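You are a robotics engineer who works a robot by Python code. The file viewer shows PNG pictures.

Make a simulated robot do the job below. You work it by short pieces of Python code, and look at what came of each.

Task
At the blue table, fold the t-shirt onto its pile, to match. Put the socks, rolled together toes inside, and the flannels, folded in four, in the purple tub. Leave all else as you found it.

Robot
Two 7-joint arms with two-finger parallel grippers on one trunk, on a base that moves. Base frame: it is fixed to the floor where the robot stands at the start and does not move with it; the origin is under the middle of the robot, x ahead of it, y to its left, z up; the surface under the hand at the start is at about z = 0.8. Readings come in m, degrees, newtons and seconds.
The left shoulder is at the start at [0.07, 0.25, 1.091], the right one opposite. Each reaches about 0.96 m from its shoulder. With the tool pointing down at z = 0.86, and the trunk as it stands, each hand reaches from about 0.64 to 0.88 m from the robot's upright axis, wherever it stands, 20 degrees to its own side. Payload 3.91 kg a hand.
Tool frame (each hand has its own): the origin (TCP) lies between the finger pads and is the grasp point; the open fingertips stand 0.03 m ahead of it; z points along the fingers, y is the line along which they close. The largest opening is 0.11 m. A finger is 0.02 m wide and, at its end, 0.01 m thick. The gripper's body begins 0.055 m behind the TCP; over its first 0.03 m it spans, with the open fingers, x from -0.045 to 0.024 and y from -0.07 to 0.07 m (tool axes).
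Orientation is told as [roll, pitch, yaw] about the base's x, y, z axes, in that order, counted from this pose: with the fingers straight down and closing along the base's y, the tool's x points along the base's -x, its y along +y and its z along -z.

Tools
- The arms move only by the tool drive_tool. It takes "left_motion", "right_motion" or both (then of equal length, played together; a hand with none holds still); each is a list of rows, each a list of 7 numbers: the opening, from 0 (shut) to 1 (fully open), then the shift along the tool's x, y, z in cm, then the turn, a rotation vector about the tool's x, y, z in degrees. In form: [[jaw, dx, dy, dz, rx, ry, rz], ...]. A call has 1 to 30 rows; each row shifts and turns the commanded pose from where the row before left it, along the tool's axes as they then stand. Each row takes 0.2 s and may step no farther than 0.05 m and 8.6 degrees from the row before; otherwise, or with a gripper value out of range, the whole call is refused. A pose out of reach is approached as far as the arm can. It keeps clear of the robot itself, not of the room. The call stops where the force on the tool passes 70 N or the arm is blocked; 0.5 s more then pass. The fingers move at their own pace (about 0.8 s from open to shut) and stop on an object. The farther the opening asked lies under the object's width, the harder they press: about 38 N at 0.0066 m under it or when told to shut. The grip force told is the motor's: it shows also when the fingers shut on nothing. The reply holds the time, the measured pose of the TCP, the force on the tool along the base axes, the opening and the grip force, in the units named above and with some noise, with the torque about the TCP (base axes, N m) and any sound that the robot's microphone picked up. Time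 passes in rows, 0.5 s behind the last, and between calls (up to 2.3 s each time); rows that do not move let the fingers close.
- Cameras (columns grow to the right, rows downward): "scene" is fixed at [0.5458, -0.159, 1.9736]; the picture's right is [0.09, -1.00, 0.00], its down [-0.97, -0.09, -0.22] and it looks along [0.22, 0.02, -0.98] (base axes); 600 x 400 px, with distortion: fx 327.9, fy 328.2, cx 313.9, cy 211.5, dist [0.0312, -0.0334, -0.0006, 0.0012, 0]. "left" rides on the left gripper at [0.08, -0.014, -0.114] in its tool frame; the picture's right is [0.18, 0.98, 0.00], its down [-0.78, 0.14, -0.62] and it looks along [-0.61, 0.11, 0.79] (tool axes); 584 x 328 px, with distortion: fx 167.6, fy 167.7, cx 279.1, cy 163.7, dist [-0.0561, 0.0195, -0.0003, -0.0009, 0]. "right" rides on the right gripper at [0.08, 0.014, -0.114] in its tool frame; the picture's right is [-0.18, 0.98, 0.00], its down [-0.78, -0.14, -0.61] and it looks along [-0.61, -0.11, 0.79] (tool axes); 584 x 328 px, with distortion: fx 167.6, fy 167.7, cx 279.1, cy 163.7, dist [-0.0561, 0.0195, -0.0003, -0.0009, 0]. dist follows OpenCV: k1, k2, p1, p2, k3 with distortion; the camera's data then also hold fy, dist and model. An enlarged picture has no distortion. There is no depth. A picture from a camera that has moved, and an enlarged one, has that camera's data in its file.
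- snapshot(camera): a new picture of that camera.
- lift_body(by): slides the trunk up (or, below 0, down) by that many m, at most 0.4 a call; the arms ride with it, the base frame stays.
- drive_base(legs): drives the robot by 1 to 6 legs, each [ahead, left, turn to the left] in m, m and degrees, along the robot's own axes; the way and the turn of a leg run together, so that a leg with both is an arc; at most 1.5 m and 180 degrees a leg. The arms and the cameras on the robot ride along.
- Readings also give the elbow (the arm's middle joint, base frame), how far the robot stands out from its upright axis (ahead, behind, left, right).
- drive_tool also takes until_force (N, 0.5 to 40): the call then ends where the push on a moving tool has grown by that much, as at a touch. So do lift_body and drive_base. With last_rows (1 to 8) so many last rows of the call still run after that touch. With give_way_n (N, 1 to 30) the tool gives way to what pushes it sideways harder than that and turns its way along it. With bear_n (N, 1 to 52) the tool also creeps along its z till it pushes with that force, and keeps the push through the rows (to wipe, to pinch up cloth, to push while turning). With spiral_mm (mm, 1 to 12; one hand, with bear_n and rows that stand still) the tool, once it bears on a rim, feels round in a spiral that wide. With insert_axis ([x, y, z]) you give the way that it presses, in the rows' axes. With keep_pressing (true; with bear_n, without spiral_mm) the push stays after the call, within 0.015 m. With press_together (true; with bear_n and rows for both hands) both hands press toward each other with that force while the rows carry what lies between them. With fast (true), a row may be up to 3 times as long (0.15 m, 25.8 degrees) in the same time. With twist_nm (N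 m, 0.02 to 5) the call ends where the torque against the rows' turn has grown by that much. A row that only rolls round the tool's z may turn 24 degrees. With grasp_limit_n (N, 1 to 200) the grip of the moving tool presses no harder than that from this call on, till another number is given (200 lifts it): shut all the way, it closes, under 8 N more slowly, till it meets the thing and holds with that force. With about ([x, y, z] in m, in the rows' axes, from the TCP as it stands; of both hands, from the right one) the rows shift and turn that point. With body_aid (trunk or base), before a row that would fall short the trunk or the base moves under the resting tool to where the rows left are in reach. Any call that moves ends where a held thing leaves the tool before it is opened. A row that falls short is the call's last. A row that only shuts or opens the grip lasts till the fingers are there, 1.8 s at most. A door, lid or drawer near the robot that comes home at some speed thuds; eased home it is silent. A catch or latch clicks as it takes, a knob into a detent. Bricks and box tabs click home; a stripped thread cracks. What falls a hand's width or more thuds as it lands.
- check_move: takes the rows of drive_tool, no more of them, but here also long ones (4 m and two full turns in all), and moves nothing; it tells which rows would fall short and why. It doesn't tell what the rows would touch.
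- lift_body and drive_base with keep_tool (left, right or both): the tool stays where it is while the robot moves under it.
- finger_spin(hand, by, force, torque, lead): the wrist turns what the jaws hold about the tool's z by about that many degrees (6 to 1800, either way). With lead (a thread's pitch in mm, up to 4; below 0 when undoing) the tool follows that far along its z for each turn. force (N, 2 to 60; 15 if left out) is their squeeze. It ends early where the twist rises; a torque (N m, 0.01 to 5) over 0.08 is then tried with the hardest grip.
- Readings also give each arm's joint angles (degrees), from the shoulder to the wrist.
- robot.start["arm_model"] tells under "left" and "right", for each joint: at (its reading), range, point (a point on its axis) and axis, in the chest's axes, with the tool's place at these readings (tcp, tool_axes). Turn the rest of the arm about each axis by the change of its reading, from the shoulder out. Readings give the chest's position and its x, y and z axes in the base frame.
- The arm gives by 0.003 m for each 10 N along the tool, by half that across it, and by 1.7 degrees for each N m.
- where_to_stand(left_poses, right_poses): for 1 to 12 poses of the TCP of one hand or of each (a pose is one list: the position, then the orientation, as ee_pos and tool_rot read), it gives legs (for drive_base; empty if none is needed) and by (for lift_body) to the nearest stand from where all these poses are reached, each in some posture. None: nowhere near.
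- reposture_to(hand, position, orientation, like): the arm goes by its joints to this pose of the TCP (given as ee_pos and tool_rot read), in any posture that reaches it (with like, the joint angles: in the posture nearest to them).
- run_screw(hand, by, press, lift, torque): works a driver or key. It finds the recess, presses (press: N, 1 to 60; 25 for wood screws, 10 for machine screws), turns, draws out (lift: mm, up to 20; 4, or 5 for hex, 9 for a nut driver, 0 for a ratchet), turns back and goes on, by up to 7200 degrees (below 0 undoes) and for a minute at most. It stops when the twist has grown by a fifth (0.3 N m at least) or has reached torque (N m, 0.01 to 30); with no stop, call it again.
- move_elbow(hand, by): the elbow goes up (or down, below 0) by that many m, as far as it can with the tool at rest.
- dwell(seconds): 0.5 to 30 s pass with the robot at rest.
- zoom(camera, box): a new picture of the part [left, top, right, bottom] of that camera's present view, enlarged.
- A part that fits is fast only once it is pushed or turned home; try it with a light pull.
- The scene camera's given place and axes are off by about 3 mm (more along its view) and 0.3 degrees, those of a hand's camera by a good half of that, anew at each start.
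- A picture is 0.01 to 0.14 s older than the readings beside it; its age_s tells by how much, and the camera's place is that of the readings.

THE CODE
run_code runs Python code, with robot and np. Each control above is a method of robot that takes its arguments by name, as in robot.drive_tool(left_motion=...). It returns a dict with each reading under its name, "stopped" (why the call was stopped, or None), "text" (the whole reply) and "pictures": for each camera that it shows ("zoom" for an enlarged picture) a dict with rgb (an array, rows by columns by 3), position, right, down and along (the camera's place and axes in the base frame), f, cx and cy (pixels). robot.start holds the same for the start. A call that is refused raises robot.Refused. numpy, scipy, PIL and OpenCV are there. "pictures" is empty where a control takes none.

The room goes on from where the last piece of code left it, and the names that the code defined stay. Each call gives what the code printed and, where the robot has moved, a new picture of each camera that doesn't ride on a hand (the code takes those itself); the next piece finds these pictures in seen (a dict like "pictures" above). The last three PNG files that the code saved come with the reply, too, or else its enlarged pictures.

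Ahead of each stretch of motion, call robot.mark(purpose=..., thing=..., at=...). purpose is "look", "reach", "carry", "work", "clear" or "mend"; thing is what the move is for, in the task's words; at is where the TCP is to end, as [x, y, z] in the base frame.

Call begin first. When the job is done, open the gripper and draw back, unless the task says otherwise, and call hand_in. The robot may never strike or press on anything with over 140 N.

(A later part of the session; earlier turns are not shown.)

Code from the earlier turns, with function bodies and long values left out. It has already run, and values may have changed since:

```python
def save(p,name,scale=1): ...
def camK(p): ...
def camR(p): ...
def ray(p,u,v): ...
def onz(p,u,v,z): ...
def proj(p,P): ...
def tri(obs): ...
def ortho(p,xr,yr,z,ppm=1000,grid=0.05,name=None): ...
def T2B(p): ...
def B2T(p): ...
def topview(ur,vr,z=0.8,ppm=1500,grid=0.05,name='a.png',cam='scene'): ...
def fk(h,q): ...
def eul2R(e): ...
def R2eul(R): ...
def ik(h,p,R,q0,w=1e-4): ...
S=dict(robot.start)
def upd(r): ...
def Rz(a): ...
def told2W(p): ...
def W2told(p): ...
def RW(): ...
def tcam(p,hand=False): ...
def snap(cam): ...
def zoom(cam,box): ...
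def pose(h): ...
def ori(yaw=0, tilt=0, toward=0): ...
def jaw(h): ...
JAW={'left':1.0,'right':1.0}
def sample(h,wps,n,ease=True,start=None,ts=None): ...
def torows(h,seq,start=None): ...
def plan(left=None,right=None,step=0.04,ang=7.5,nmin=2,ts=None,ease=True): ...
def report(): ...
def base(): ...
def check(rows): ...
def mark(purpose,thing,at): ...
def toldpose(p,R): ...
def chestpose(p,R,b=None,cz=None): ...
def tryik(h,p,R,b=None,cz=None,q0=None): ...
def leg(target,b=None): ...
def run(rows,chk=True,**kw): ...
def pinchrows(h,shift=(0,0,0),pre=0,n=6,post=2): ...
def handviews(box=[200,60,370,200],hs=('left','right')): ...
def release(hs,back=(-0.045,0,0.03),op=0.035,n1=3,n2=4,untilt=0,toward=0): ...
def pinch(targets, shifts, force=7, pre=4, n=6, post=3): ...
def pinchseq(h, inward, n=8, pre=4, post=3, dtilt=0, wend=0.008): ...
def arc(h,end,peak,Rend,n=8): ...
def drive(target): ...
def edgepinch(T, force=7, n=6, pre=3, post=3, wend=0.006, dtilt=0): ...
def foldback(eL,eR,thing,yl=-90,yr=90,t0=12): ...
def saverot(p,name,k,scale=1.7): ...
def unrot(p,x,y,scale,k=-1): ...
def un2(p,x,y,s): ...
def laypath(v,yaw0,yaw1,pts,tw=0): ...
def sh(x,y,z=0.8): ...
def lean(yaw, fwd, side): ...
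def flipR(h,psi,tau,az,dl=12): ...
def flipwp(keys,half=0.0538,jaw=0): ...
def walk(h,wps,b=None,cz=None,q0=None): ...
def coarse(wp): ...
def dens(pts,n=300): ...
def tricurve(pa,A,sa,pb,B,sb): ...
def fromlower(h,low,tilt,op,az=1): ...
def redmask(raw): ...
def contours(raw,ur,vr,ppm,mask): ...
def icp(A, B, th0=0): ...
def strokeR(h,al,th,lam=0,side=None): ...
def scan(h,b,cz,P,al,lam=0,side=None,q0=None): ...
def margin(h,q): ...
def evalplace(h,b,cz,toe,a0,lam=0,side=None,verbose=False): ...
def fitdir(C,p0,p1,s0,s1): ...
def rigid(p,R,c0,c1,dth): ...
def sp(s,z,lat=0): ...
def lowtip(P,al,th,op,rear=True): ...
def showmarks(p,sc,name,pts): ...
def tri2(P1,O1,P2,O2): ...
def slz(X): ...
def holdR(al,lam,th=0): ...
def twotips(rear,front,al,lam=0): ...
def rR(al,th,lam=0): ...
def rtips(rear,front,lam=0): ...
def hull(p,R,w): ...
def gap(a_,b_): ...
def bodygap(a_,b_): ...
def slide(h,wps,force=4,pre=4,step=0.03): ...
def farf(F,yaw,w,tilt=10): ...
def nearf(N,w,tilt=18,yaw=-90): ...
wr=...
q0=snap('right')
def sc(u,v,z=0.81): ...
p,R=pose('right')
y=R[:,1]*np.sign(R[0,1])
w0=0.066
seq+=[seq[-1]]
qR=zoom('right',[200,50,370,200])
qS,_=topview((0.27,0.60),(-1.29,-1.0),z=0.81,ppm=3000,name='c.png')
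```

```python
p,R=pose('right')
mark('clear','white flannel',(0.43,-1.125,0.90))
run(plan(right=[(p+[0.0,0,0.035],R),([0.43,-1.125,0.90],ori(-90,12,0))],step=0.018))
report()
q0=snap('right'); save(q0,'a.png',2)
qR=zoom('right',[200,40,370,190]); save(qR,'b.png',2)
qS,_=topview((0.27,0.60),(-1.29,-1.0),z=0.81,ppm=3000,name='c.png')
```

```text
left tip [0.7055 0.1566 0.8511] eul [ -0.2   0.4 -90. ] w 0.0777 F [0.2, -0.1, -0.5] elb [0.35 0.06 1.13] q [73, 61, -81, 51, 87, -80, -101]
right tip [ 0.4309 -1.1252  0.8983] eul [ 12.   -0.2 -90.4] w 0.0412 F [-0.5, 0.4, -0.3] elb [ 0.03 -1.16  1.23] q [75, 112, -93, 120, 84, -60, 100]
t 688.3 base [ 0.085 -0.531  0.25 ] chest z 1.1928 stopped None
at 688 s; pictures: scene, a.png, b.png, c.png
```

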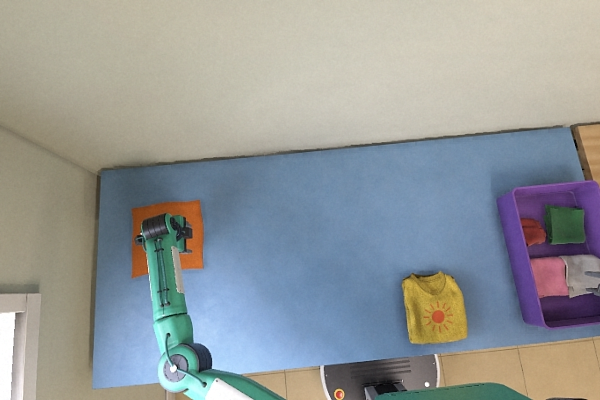

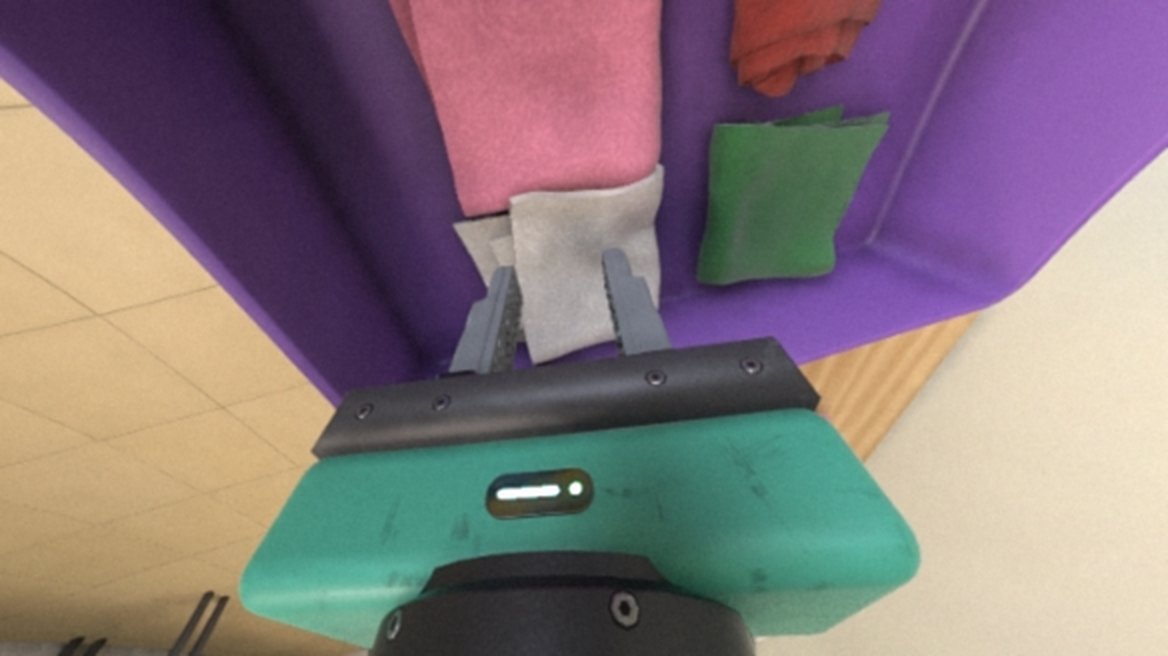

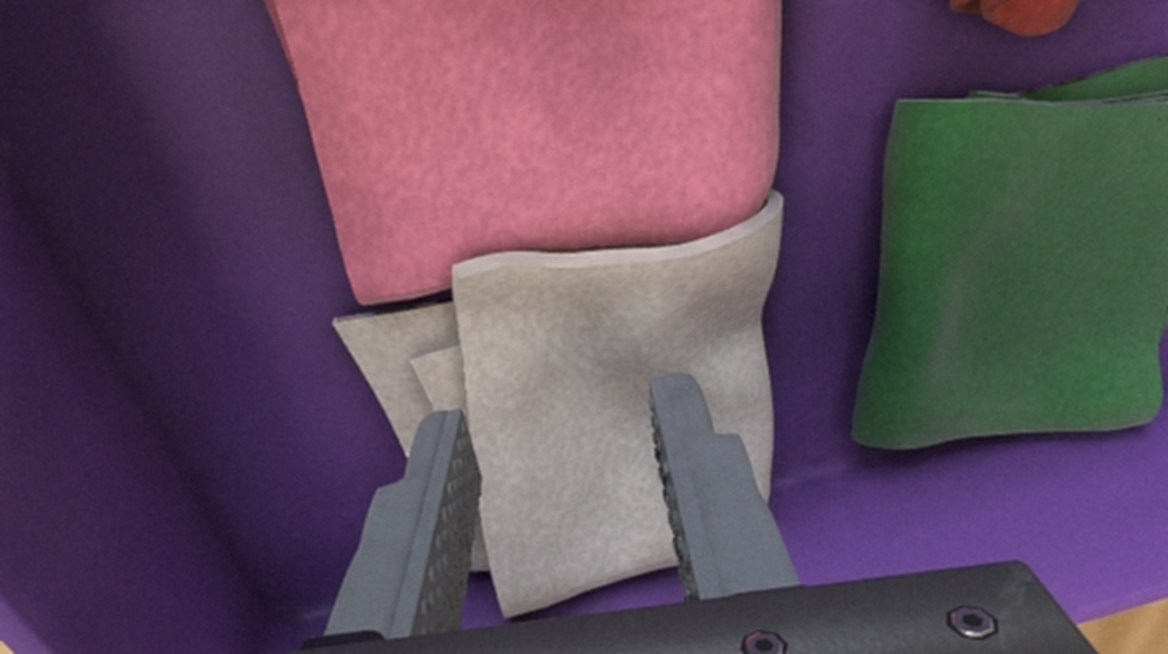

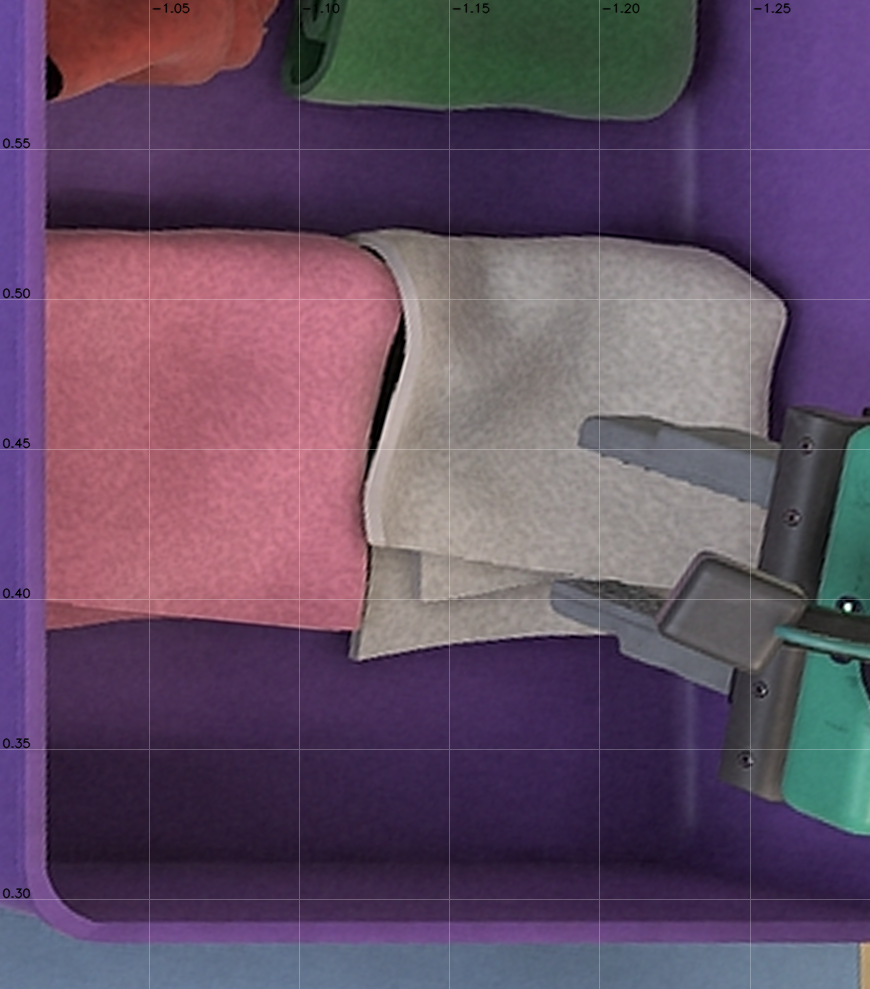

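```python
w1=[([0.435,-1.09,0.95],ori(-72,16,0),0.035/0.11),([0.455,-1.0,0.985],ori(-35,22,0))]
w2=[([0.56,-0.84,1.0],ori(20,8,0)),([0.68,-0.70,0.97],ori(70)),([0.73,-0.63,0.92],ori(90))]
walk('right',w1+w2)
mark('reach','orange flannel',(0.706,0.157,0.811))
run(plan(left=[([0.706,0.157,0.83],ori(-90))],right=w1,step=0.04,ang=8.2))
report()
q0=snap('right'); save(q0,'a.png',2)
x=proj(q0,np.array([[0.45,-1.04,0.82]]))[0]; print(x,q0['position'])
qR=zoom('right',[max(0,x[0]-75),max(0,x[1]-65),x[0]+75,x[1]+65]); save(qR,'b.png',2)
ortho(qR,(0.34,0.56),(-1.16,-0.94),0.82,ppm=4000,grid=0.02,name='c.png');
```

```text
right [ 0.435 -1.09   0.95 ] err 0.0 q [77, 114, -87, 127, 85, -64, 86] el [ 0.01 -1.15  1.23] wr [ 0.37 -1.09  1.16] camz 1.082
right [ 0.455 -1.     0.985] err 0.0 q [78, 110, -82, 139, 79, -66, 67] el [ 0.04 -1.16  1.22] wr [ 0.37 -1.    1.19] camz 1.094
right [ 0.56 -0.84  1.  ] err 0.0 q [87, 69, -83, 127, 85, -90, 38] el [ 0.32 -1.15  1.19] wr [ 0.53 -0.84  1.22] camz 1.132
right [ 0.68 -0.7   0.97] err 0.0 q [87, 39, -86, 99, 88, -92, -9] el [ 0.48 -1.01  1.18] wr [ 0.68 -0.7   1.19] camz 1.114
right [ 0.73 -0.63  0.92] err 0.0 q [84, 26, -89, 85, 85, -88, -31] el [ 0.52 -0.94  1.15] wr [ 0.73 -0.63  1.14] camz 1.064
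left tip [0.7056 0.1569 0.8299] eul [  0.   -0.1 -90. ] w 0.0777 F [0.2, 0.0, 0.1] elb [0.35 0.06 1.13] q [71, 60, -80, 49, 88, -78, -102]
right tip [ 0.4543 -0.9986  0.9856] eul [ 12.9 -17.9 -36.8] w 0.0351 F [-0.6, 0.6, -0.1] elb [ 0.04 -1.16  1.23] q [77, 111, -81, 139, 79, -65, 67]
t 690.7 base [ 0.085 -0.531  0.25 ] chest z 1.1938 stopped None
[232.85824428  83.48769688] [ 0.34857575 -0.94134149  1.0966    ]
at 691 s; pictures: scene, a.png, b.png, c.png
```

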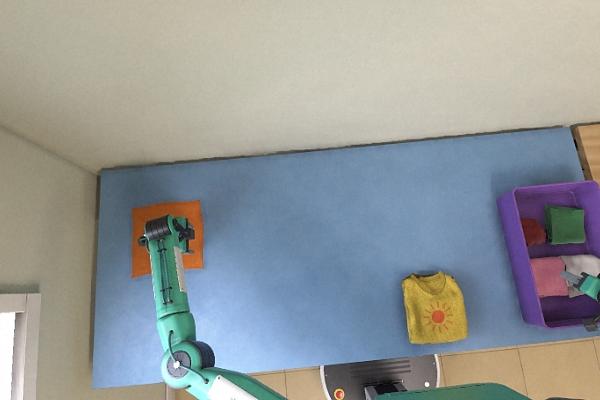

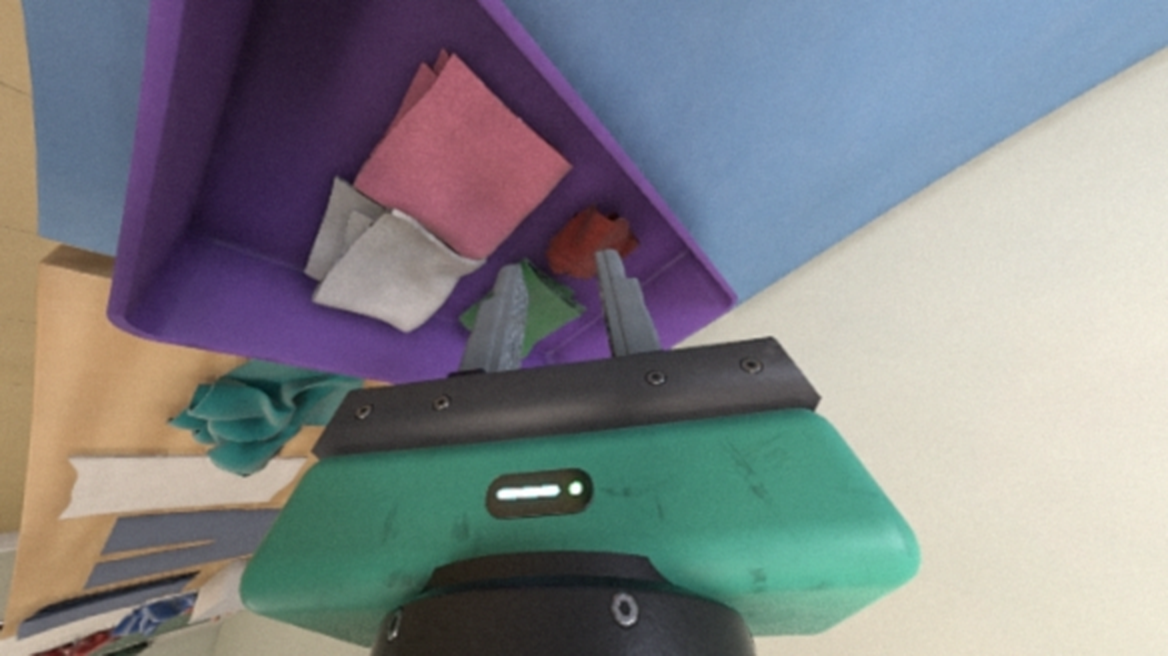

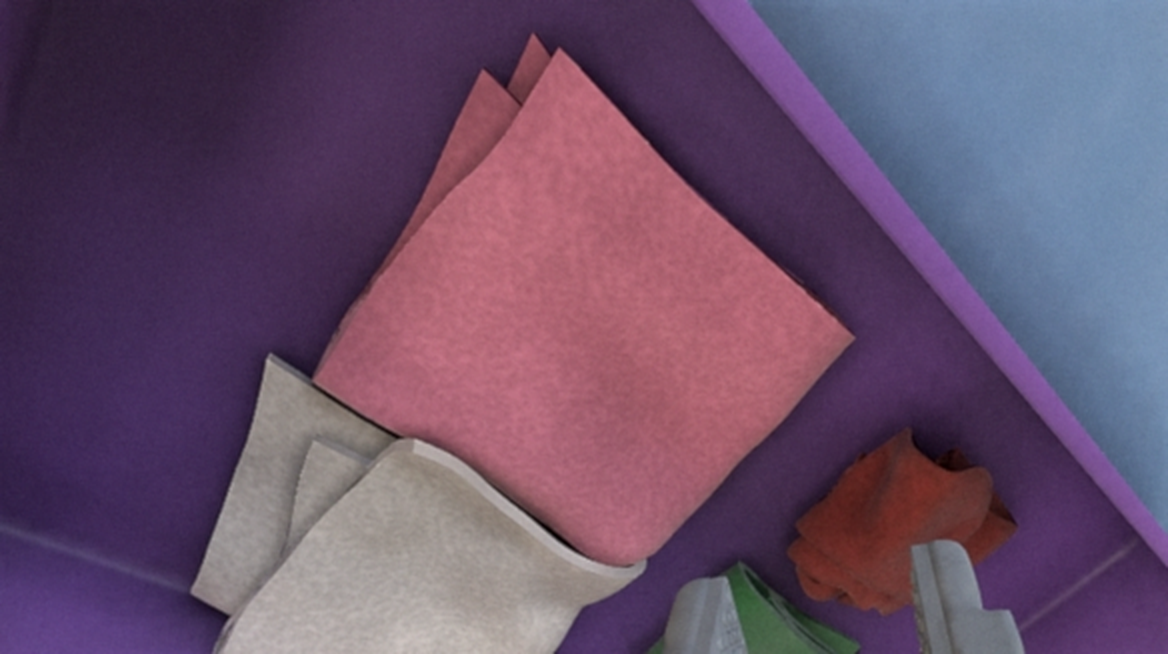

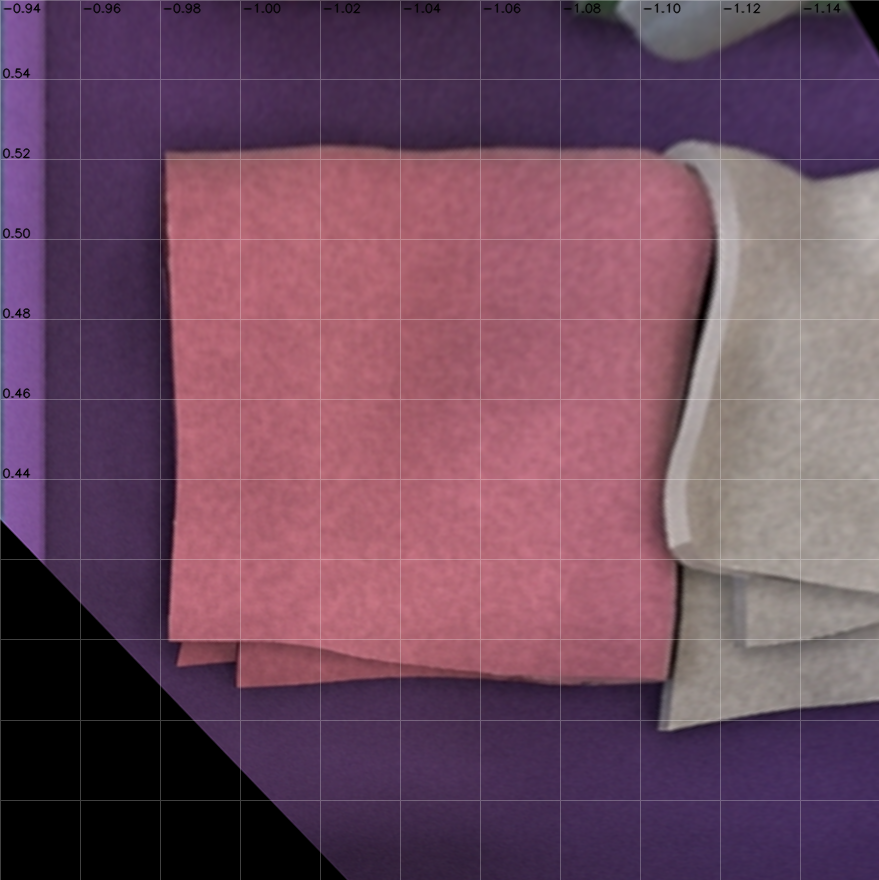

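```python
mark('reach','orange flannel',(0.706,0.157,0.811))
run(plan(left=[([0.706,0.157,0.811],ori(-90))],right=w2,step=0.045,ang=8.2))
mark('carry','orange flannel',(0.606,-0.424,0.803))
z=pose('left')[0][2]
slide('left',[([0.606,-0.424,z],ori(-91.7))],force=4,pre=5)
report()
topview((0.40,0.92),(-0.6,-0.05),z=0.802,ppm=1500,name='a.png');
```

```text
left tip [ 0.6063 -0.4247  0.8026] eul [  0.1  -0.1 -91.3] w 0.0777 F [0.4, 1.2, 3.8] elb [ 0.46 -0.08  1.03] q [62, 32, -81, 105, 65, -90, -21]
right tip [ 0.7298 -0.6311  0.919 ] eul [ 0.   0.1 89.9] w 0.0351 F [-0.3, 0.2, -0.1] elb [ 0.52 -0.94  1.14] q [81, 27, -84, 86, 81, -91, -31]
t 703.0 base [ 0.085 -0.531  0.25 ] chest z 1.1941 stopped None
at 703 s; pictures: scene, a.png
```

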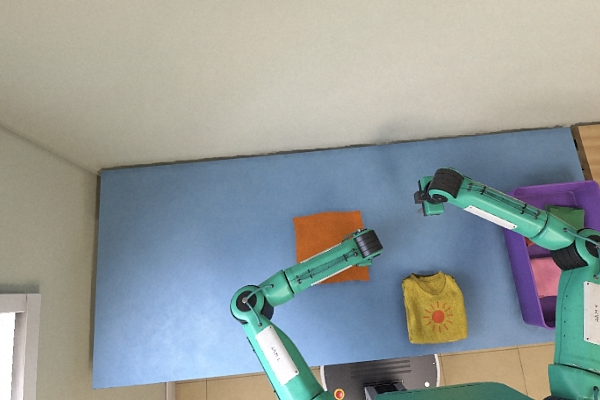

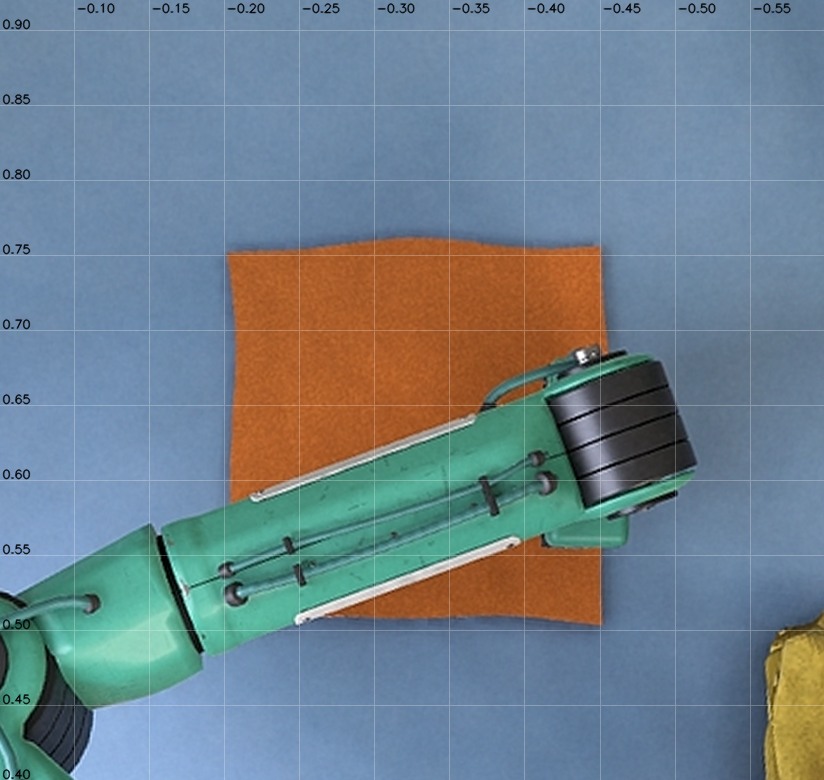

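```python
mark('reach','orange flannel',(0.737,-0.436,0.807))
j=0.030/0.11
run(plan(left=[([0.609,-0.42,0.835],ori(-91),JAW['left']),([0.685,-0.30,0.85],ori(-90),j),([0.735,-0.219,0.825],ori(-90),j)],
         right=[([0.731,-0.61,0.91],ori(90),j),([0.735,-0.51,0.87],ori(90)),([0.7375,-0.437,0.825],ori(90))],step=0.035,ts=[0.15,0.6,1]))
report()
q,_=topview((0.45,0.82),(-0.52,-0.13),z=0.802,ppm=2000,name='c.png')
for h,nm,vr in(('left','a.png',(-0.27,-0.16)),('right','b.png',(-0.49,-0.38))):
    q=zoom(h,[200,60,370,200]); ortho(q,(0.68,0.79),vr,0.802,ppm=5000,grid=0.01,name=nm)
```

```text
left tip [ 0.7358 -0.2185  0.8227] eul [ -0.1   0.  -90.1] w 0.0299 F [0.2, -0.1, -0.2] elb [ 0.43 -0.01  1.08] q [66, 44, -75, 84, 73, -86, -53]
right tip [ 0.7365 -0.4362  0.8253] eul [ 0.2  0.2 90.2] w 0.0299 F [0.2, 0.1, 0.2] elb [ 0.54 -0.75  1.09] q [75, 0, -88, 61, 75, -85, -28]
t 706.5 base [ 0.085 -0.531  0.25 ] chest z 1.1927 stopped None
at 706 s; pictures: scene, c.png, a.png, b.png
```

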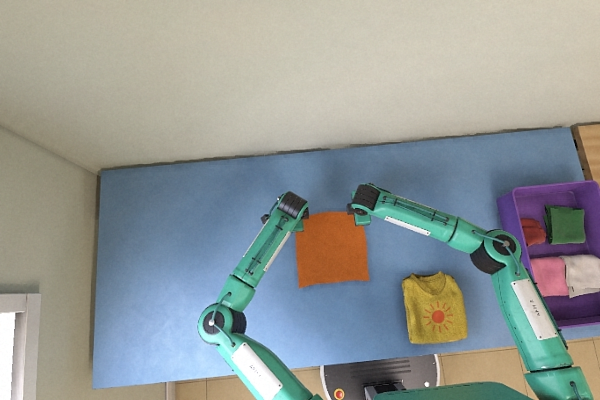

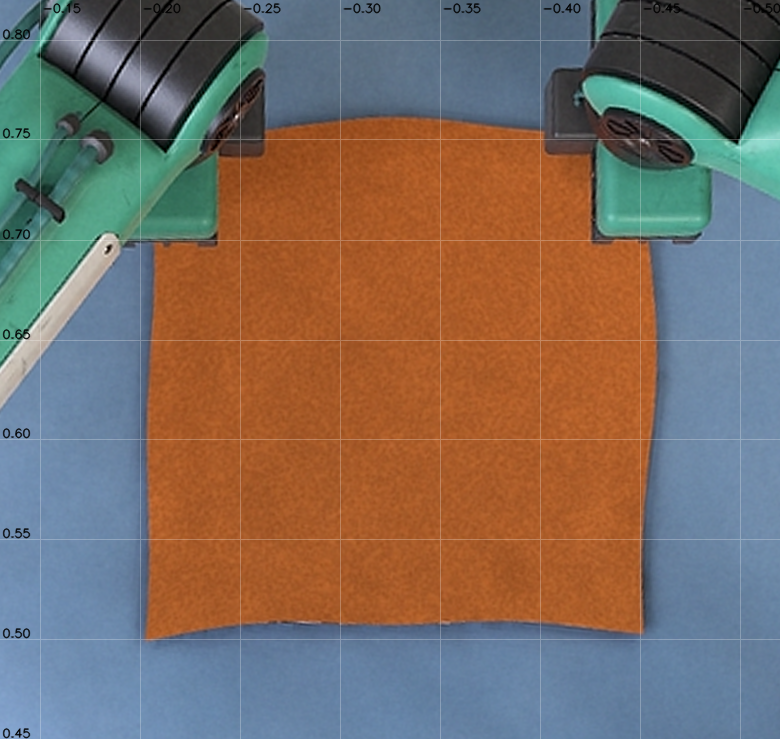

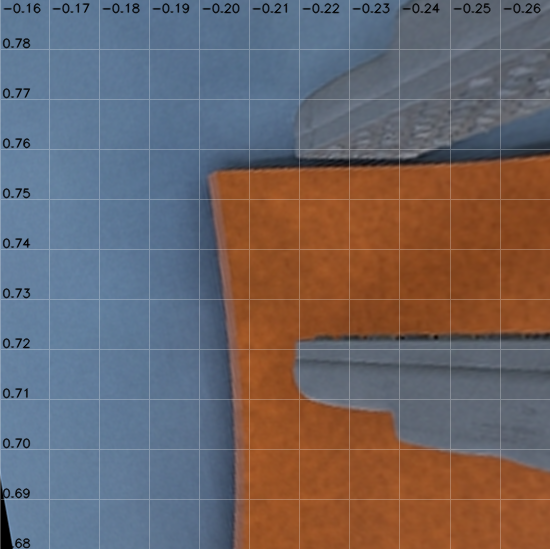

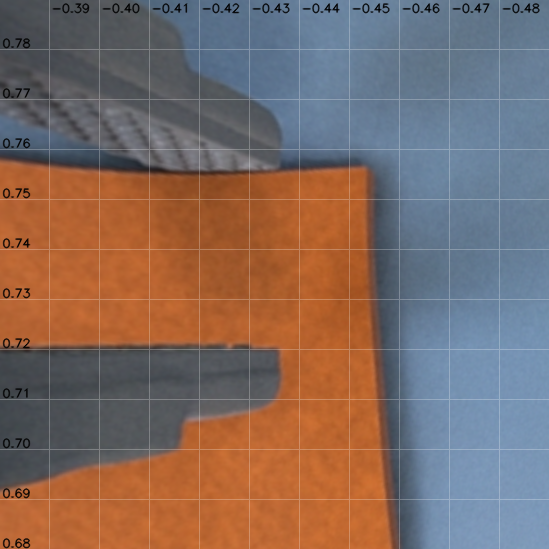

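```python
edgepinch({'left':([0.7355,-0.2205,0.807],180),'right':([0.7355,-0.4375,0.807],180)},force=7)
report()
handviews()
if min(S['left_gripper_width'],S['right_gripper_width'])>0.003:
    mark('work','orange flannel',(0.665,-0.4365,0.885))
    run(plan(left=[([0.711,-0.222,0.845],ori(-90,4,0)),([0.668,-0.2215,0.884],ori(-90,12,0))],
             right=[([0.710,-0.437,0.845],ori(90,4,0)),([0.667,-0.436,0.884],ori(90,12,0))],step=0.024))
    report()
    q,_=topview((0.45,0.82),(-0.52,-0.13),z=0.802,ppm=2000,name='c.png')
    handviews()
```

```text
left tip [ 0.7243 -0.2217  0.8017] eul [  0.2  -0.1 -90.2] w 0.0043 F [2.4, -1.1, 7.1] elb [ 0.42 -0.01  1.07] q [64, 45, -75, 85, 72, -84, -52]
right tip [ 0.7241 -0.4366  0.8029] eul [-0.2 -0.1 90.4] w 0.0035 F [-0.3, 2.4, 7.0] elb [ 0.54 -0.76  1.07] q [72, 0, -88, 62, 73, -83, -27]
t 714.7 base [ 0.085 -0.531  0.25 ] chest z 1.193 stopped None
left tip [ 0.6673 -0.2215  0.881 ] eul [ 12.    0.2 -89.9] w 0.0041 F [0.8, -1.7, 0.0] elb [0.36 0.05 1.1 ] q [64, 57, -72, 109, 66, -84, -40]
right tip [ 0.6664 -0.4364  0.8819] eul [-11.6  -0.1  89.9] w 0.0032 F [-0.8, 2.2, -0.1] elb [ 0.55 -0.8   1.11] q [78, 7, -89, 88, 66, -88, -8]
t 716.3 base [ 0.085 -0.531  0.25 ] chest z 1.1932 stopped None
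at 716 s; pictures: scene, c.png, a.png, b.png
```

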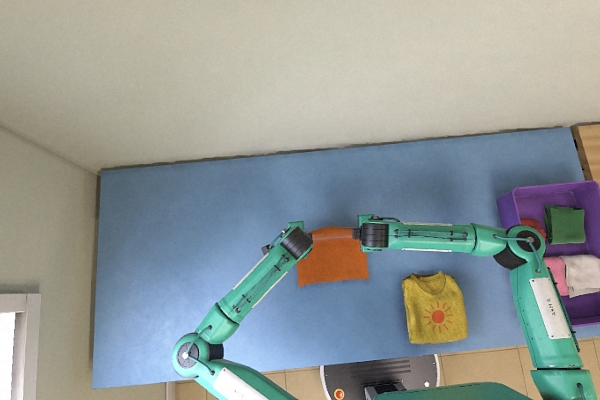

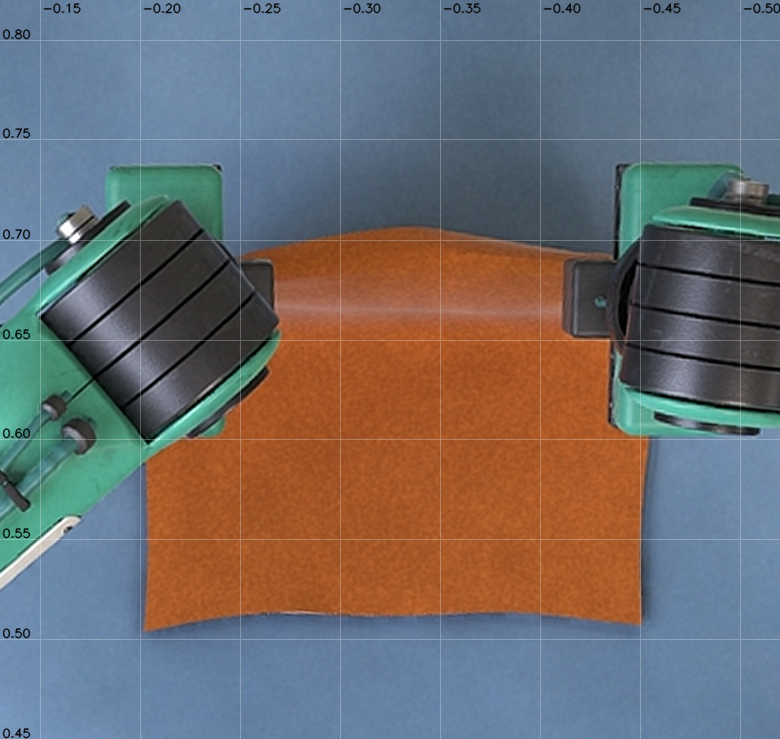

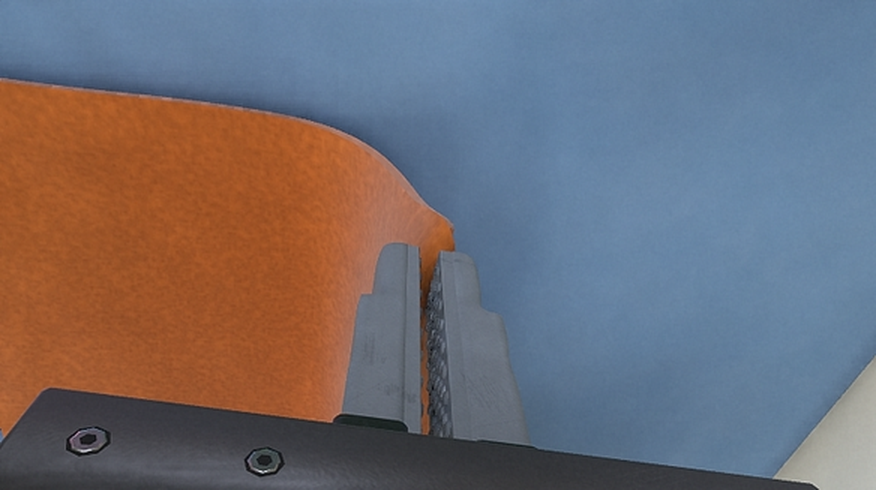

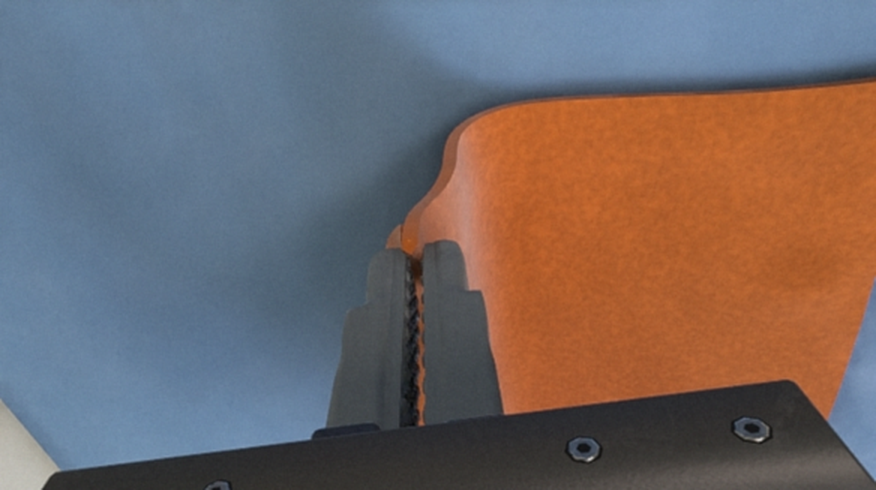

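```python
foldback([0.539,-0.222,0.82],[0.541,-0.4335,0.82],'orange flannel')
report()
q,_=topview((0.42,0.72),(-0.52,-0.13),z=0.805,ppm=2000,name='c.png')
handviews()
```

```text
left tip [ 0.5384 -0.2216  0.8204] eul [ 34.8  -0.2 -90.1] w 0.0035 F [0.2, -1.8, 0.5] elb [0.25 0.1  1.09] q [42, 72, -78, 136, 21, -66, -13]
right tip [ 0.541  -0.4342  0.8189] eul [-34.9   0.1  90. ] w 0.0032 F [-1.1, 1.9, 1.4] elb [ 0.54 -0.78  1.06] q [72, 3, -106, 111, 35, -95, 24]
t 718.8 base [ 0.085 -0.531  0.25 ] chest z 1.1932 stopped None
at 719 s; pictures: scene, c.png, a.png, b.png
```

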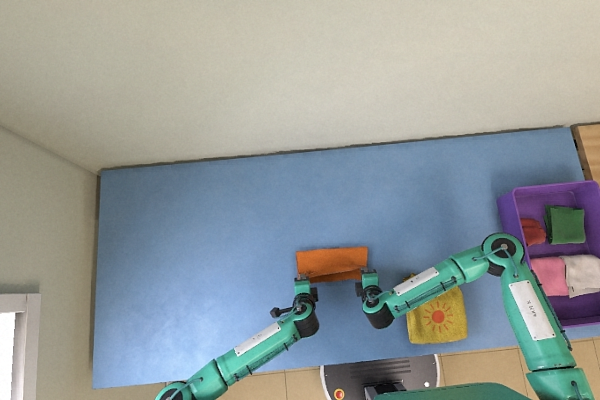

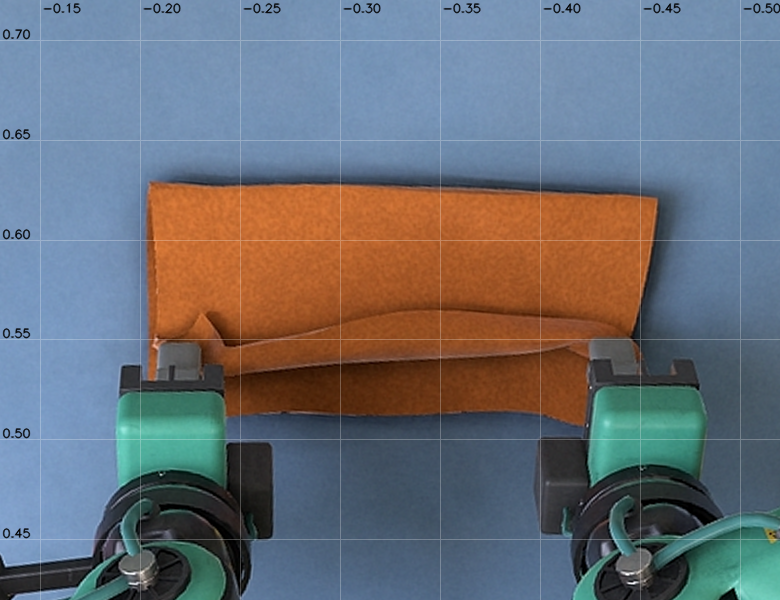

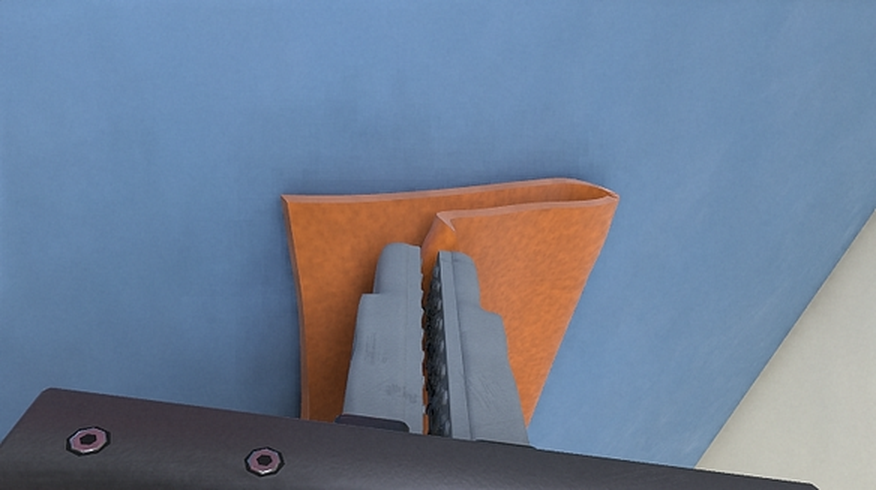

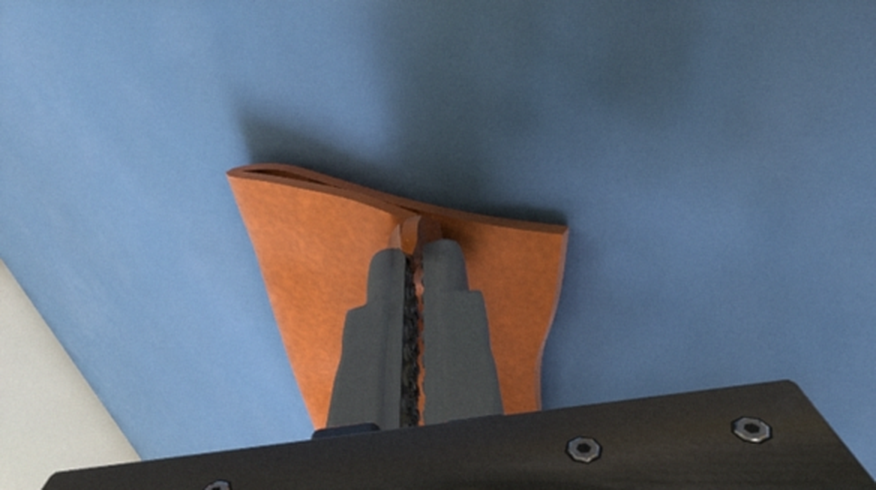

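```python
mark('clear','orange flannel',(0.50,-0.434,0.86))
rows={}
for h in('left','right'):
    p,R=pose(h); j=0.04/0.11
    rows[h]=torows(h,[(p+np.array([-0.001*(i+1),0,0.0025*(i+1)]),R,j*min(1,(i+1)/2)) for i in range(3)])
run(rows)
report()
q,_=topview((0.42,0.72),(-0.52,-0.13),z=0.805,ppm=2000,name='c.png')
handviews()
```

```text
left tip [ 0.5361 -0.2204  0.8275] eul [ 34.7  -0.2 -90.1] w 0.0397 F [-0.3, -0.3, -0.1] elb [0.24 0.1  1.1 ] q [43, 73, -77, 137, 22, -66, -13]
right tip [ 0.5385 -0.4339  0.8265] eul [-35.    0.1  90. ] w 0.0403 F [-0.4, 0.7, 0.1] elb [ 0.54 -0.78  1.07] q [72, 3, -106, 112, 35, -96, 24]
t 720.0 base [ 0.085 -0.531  0.25 ] chest z 1.1931 stopped None
at 720 s; pictures: scene, c.png, a.png, b.png
```

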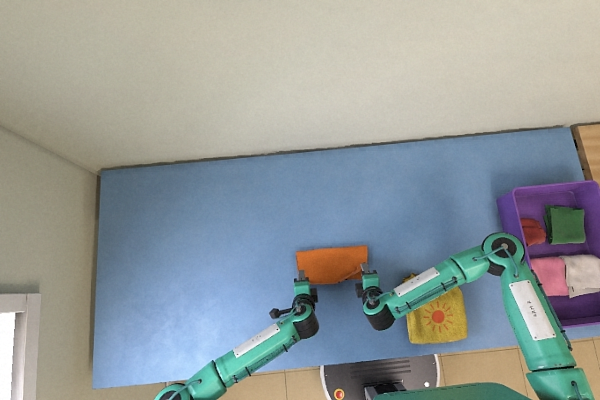

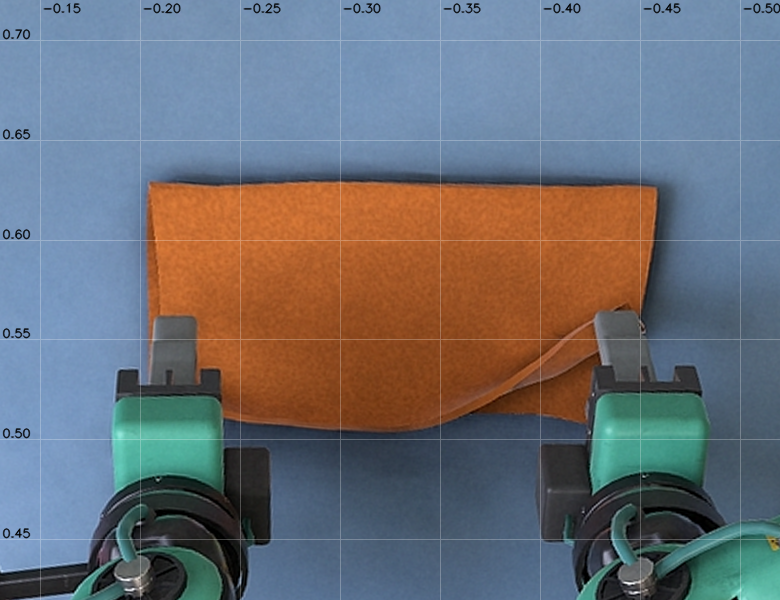

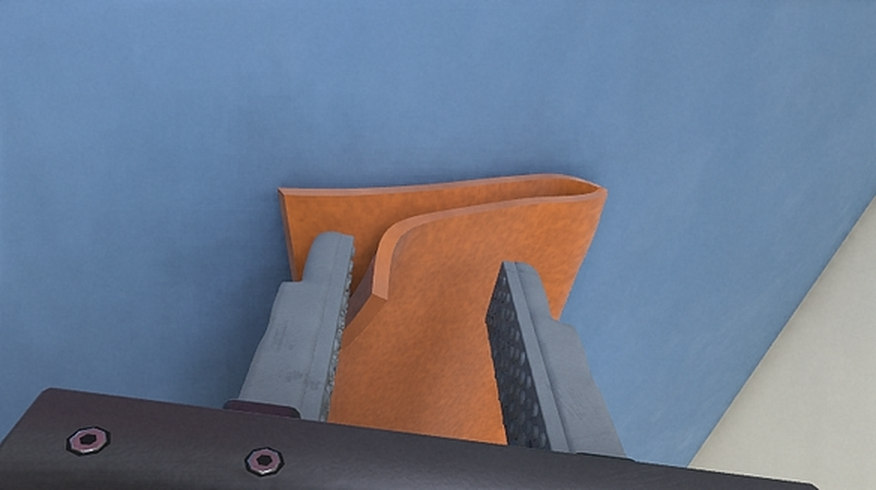

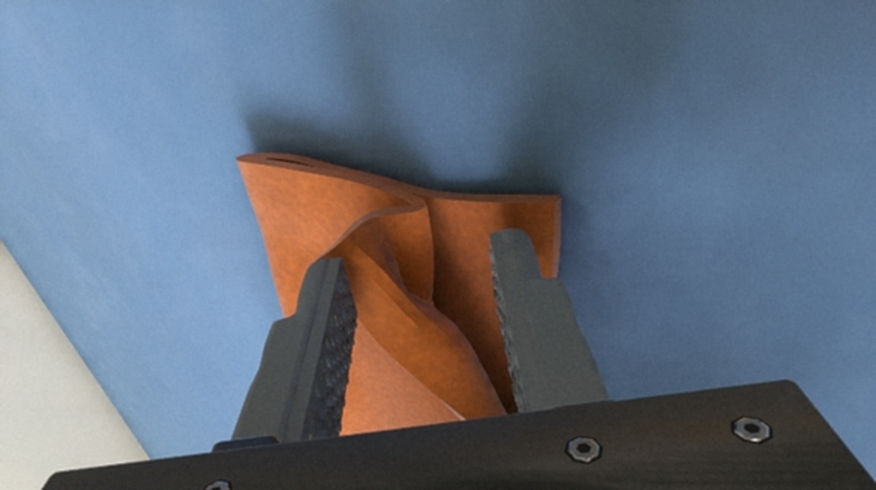

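```python
run(plan(left=[([0.51,-0.2205,0.829],ori(-90,28,0)),([0.478,-0.2205,0.836],ori(-90,20,0)),([0.46,-0.2205,0.862],ori(-90,14,0))],
         right=[([0.512,-0.434,0.823],ori(90,25,0)),([0.478,-0.434,0.826],ori(90,16,0)),([0.46,-0.434,0.858],ori(90,12,0))],step=0.018))
report()
qS,_=topview((0.42,0.72),(-0.52,-0.13),z=0.805,ppm=2000,name='c.png')
handviews([170,40,400,200])
```

```text
left tip [ 0.4596 -0.2212  0.8618] eul [ 14.2   0.2 -90.1] w 0.0397 F [0.0, -0.4, -0.6] elb [0.24 0.11 1.13] q [52, 76, -76, 143, 53, -78, -21]
right tip [ 0.4595 -0.4337  0.8582] eul [-12.2  -0.2  89.9] w 0.0403 F [-0.3, 0.5, -0.3] elb [ 0.53 -0.79  1.06] q [70, 4, -94, 116, 58, -98, 21]
t 722.1 base [ 0.085 -0.531  0.25 ] chest z 1.1934 stopped None
at 722 s; pictures: scene, c.png, a.png, b.png
```

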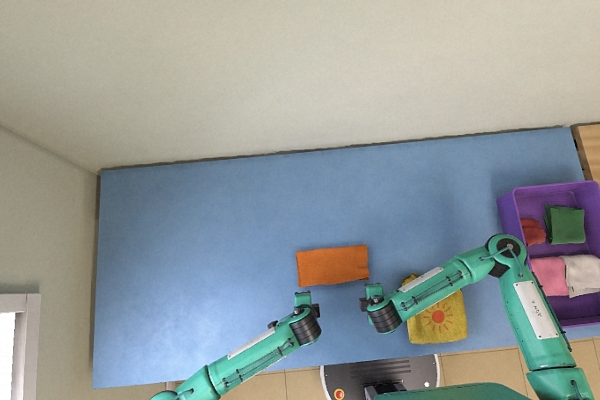

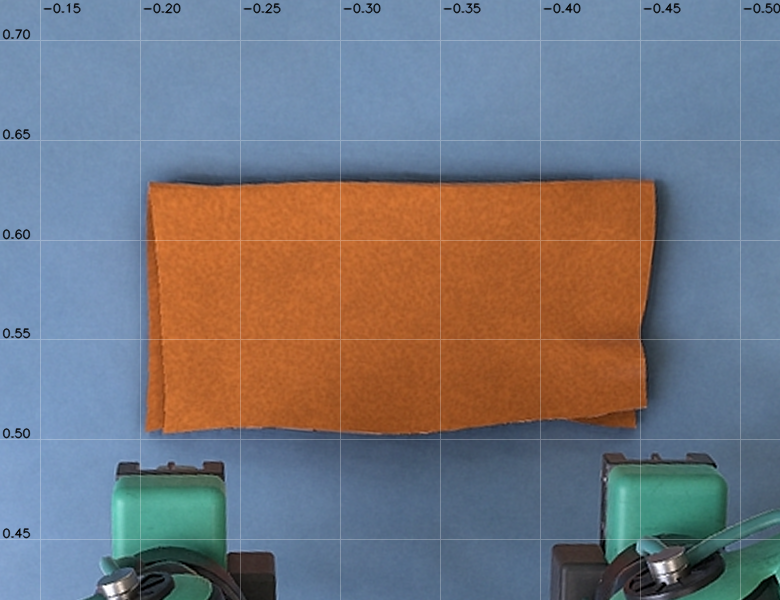

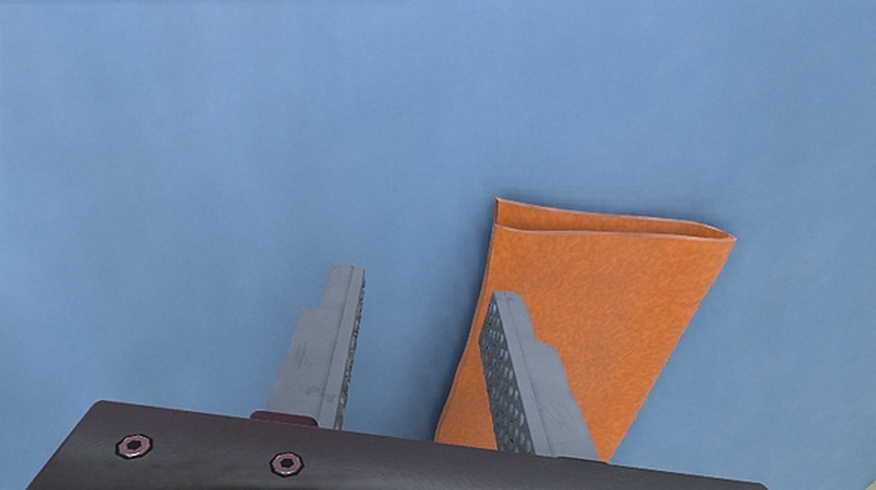

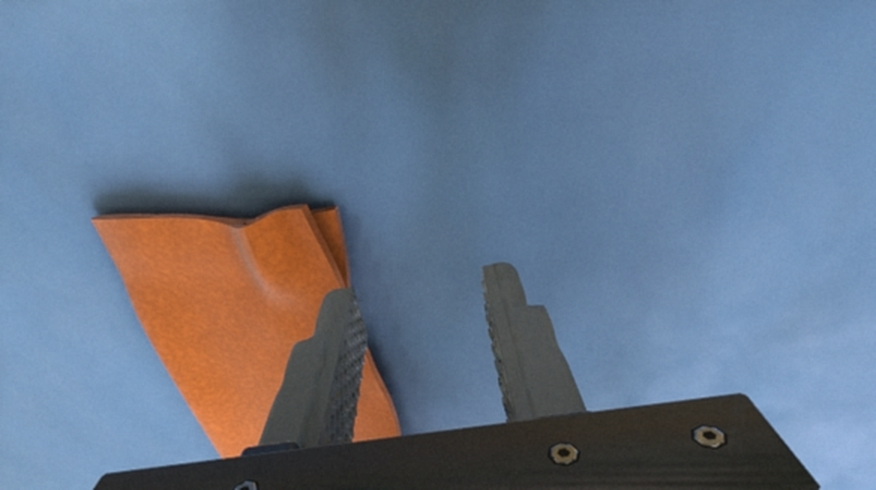

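```python
wr=[([0.478,-0.41,0.878],ori(66,6,0),0.072/0.11),([0.535,-0.34,0.868],ori(17)),([0.555,-0.319,0.835],ori(0))]
wl=[([0.45,-0.17,0.905],ori(-88,10,0),1.0),([0.42,-0.06,0.985],ori(-80,3,0)),([0.41,-0.02,1.02],ori(-76))]
walk('left',wl); walk('right',wr)
mark('reach','orange flannel',(0.555,-0.319,0.805))
run(plan(left=wl,right=wr,step=0.045,ang=8.2,ts=[0.27,0.76,1]))
report()
q=zoom('right',[130,30,440,200]); ortho(q,(0.46,0.66),(-0.48,-0.17),0.805,ppm=3000,grid=0.02,name='b.png');
```

```text
left [ 0.45  -0.17   0.905] err 0.0005 q [56, 87, -71, 142, 69, -76, -31] el [0.18 0.12 1.18] wr [ 0.41 -0.17  1.12] camz 1.046
left [ 0.42  -0.06   0.985] err 0.0 q [63, 105, -65, 134, 92, -82, -49] el [0.08 0.11 1.24] wr [ 0.4  -0.06  1.2 ] camz 1.128
left [ 0.41 -0.02  1.02] err 0.0 q [65, 108, -62, 129, 98, -89, -53] el [0.06 0.11 1.25] wr [ 0.41 -0.02  1.24] camz 1.164
right [ 0.478 -0.41   0.878] err 0.0 q [67, 2, -86, 108, 64, -101, 37] el [ 0.52 -0.77  1.04] wr [ 0.45 -0.41  1.1 ] camz 1.018
right [ 0.535 -0.34   0.868] err 0.0 q [63, -8, -78, 86, 62, -102, 72] el [ 0.5  -0.7   1.02] wr [ 0.53 -0.34  1.09] camz 1.012
right [ 0.555 -0.319  0.835] err 0.0 q [60, -11, -78, 78, 57, -99, 83] el [ 0.49 -0.68  1.01] wr [ 0.55 -0.32  1.06] camz 0.979
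left tip [ 0.4106 -0.0194  1.0192] eul [ -0.1  -0.2 -76.1] w 0.1096 F [0.8, -0.4, -0.4] elb [0.06 0.11 1.25] q [66, 107, -62, 130, 98, -89, -53]
right tip [ 0.5556 -0.3192  0.8336] eul [-0.3  0.4  0.3] w 0.0722 F [-0.2, 0.7, 0.1] elb [ 0.51 -0.69  1.02] q [64, -10, -82, 78, 62, -96, 85]
t 725.7 base [ 0.085 -0.531  0.25 ] chest z 1.194 stopped None
at 726 s; pictures: scene, b.png
```

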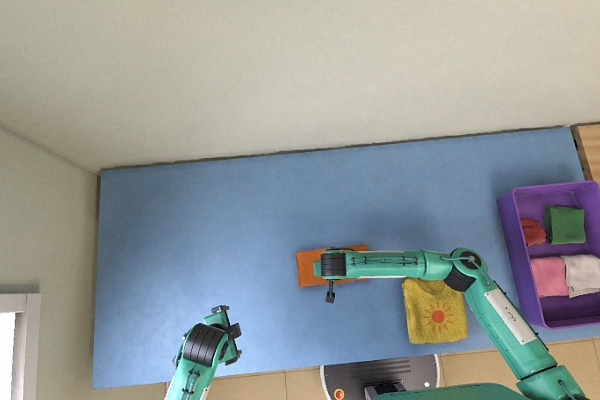

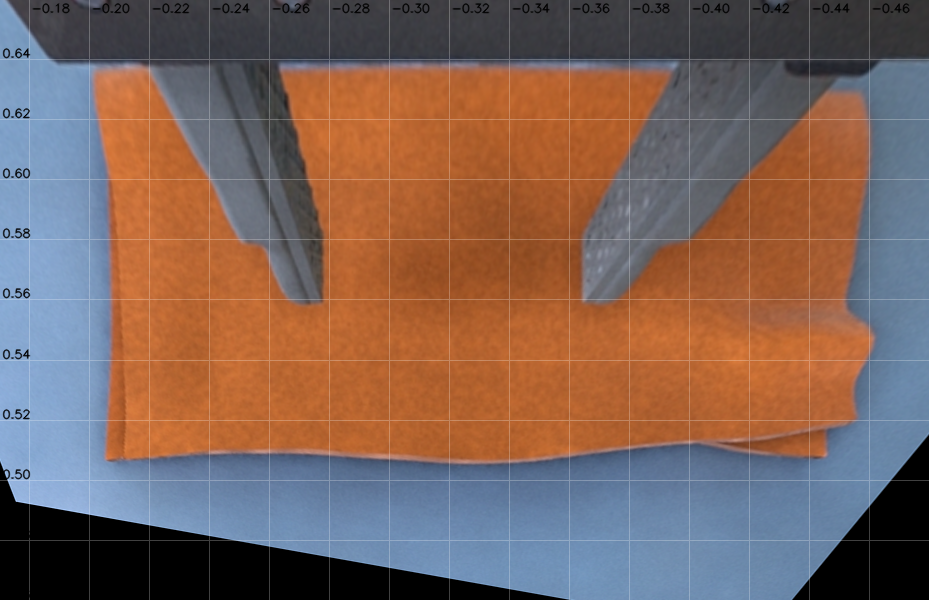

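```python
pinch({'right':[0.557,-0.321,0.811]},{'right':(0,0,0)},force=7,pre=3,n=9,post=2)
report()
q=zoom('right',[130,30,440,200]); ortho(q,(0.46,0.66),(-0.48,-0.17),0.805,ppm=3000,grid=0.02,name='b.png')
q=zoom('right',[225,60,335,185]); save(q,'a.png',1.5)
```

```text
left tip [ 0.4104 -0.0195  1.0193] eul [ -0.1  -0.2 -76.1] w 0.1096 F [0.8, 0.0, -0.1] elb [0.06 0.11 1.24] q [66, 107, -62, 130, 98, -89, -53]
right tip [ 0.5567 -0.3204  0.8057] eul [-0.1  0.1  0. ] w 0.0084 F [0.4, 0.6, 7.6] elb [ 0.5  -0.69  1.01] q [62, -10, -84, 77, 61, -94, 84]
t 730.9 base [ 0.085 -0.531  0.25 ] chest z 1.1941 stopped None
at 731 s; pictures: scene, b.png, a.png
```

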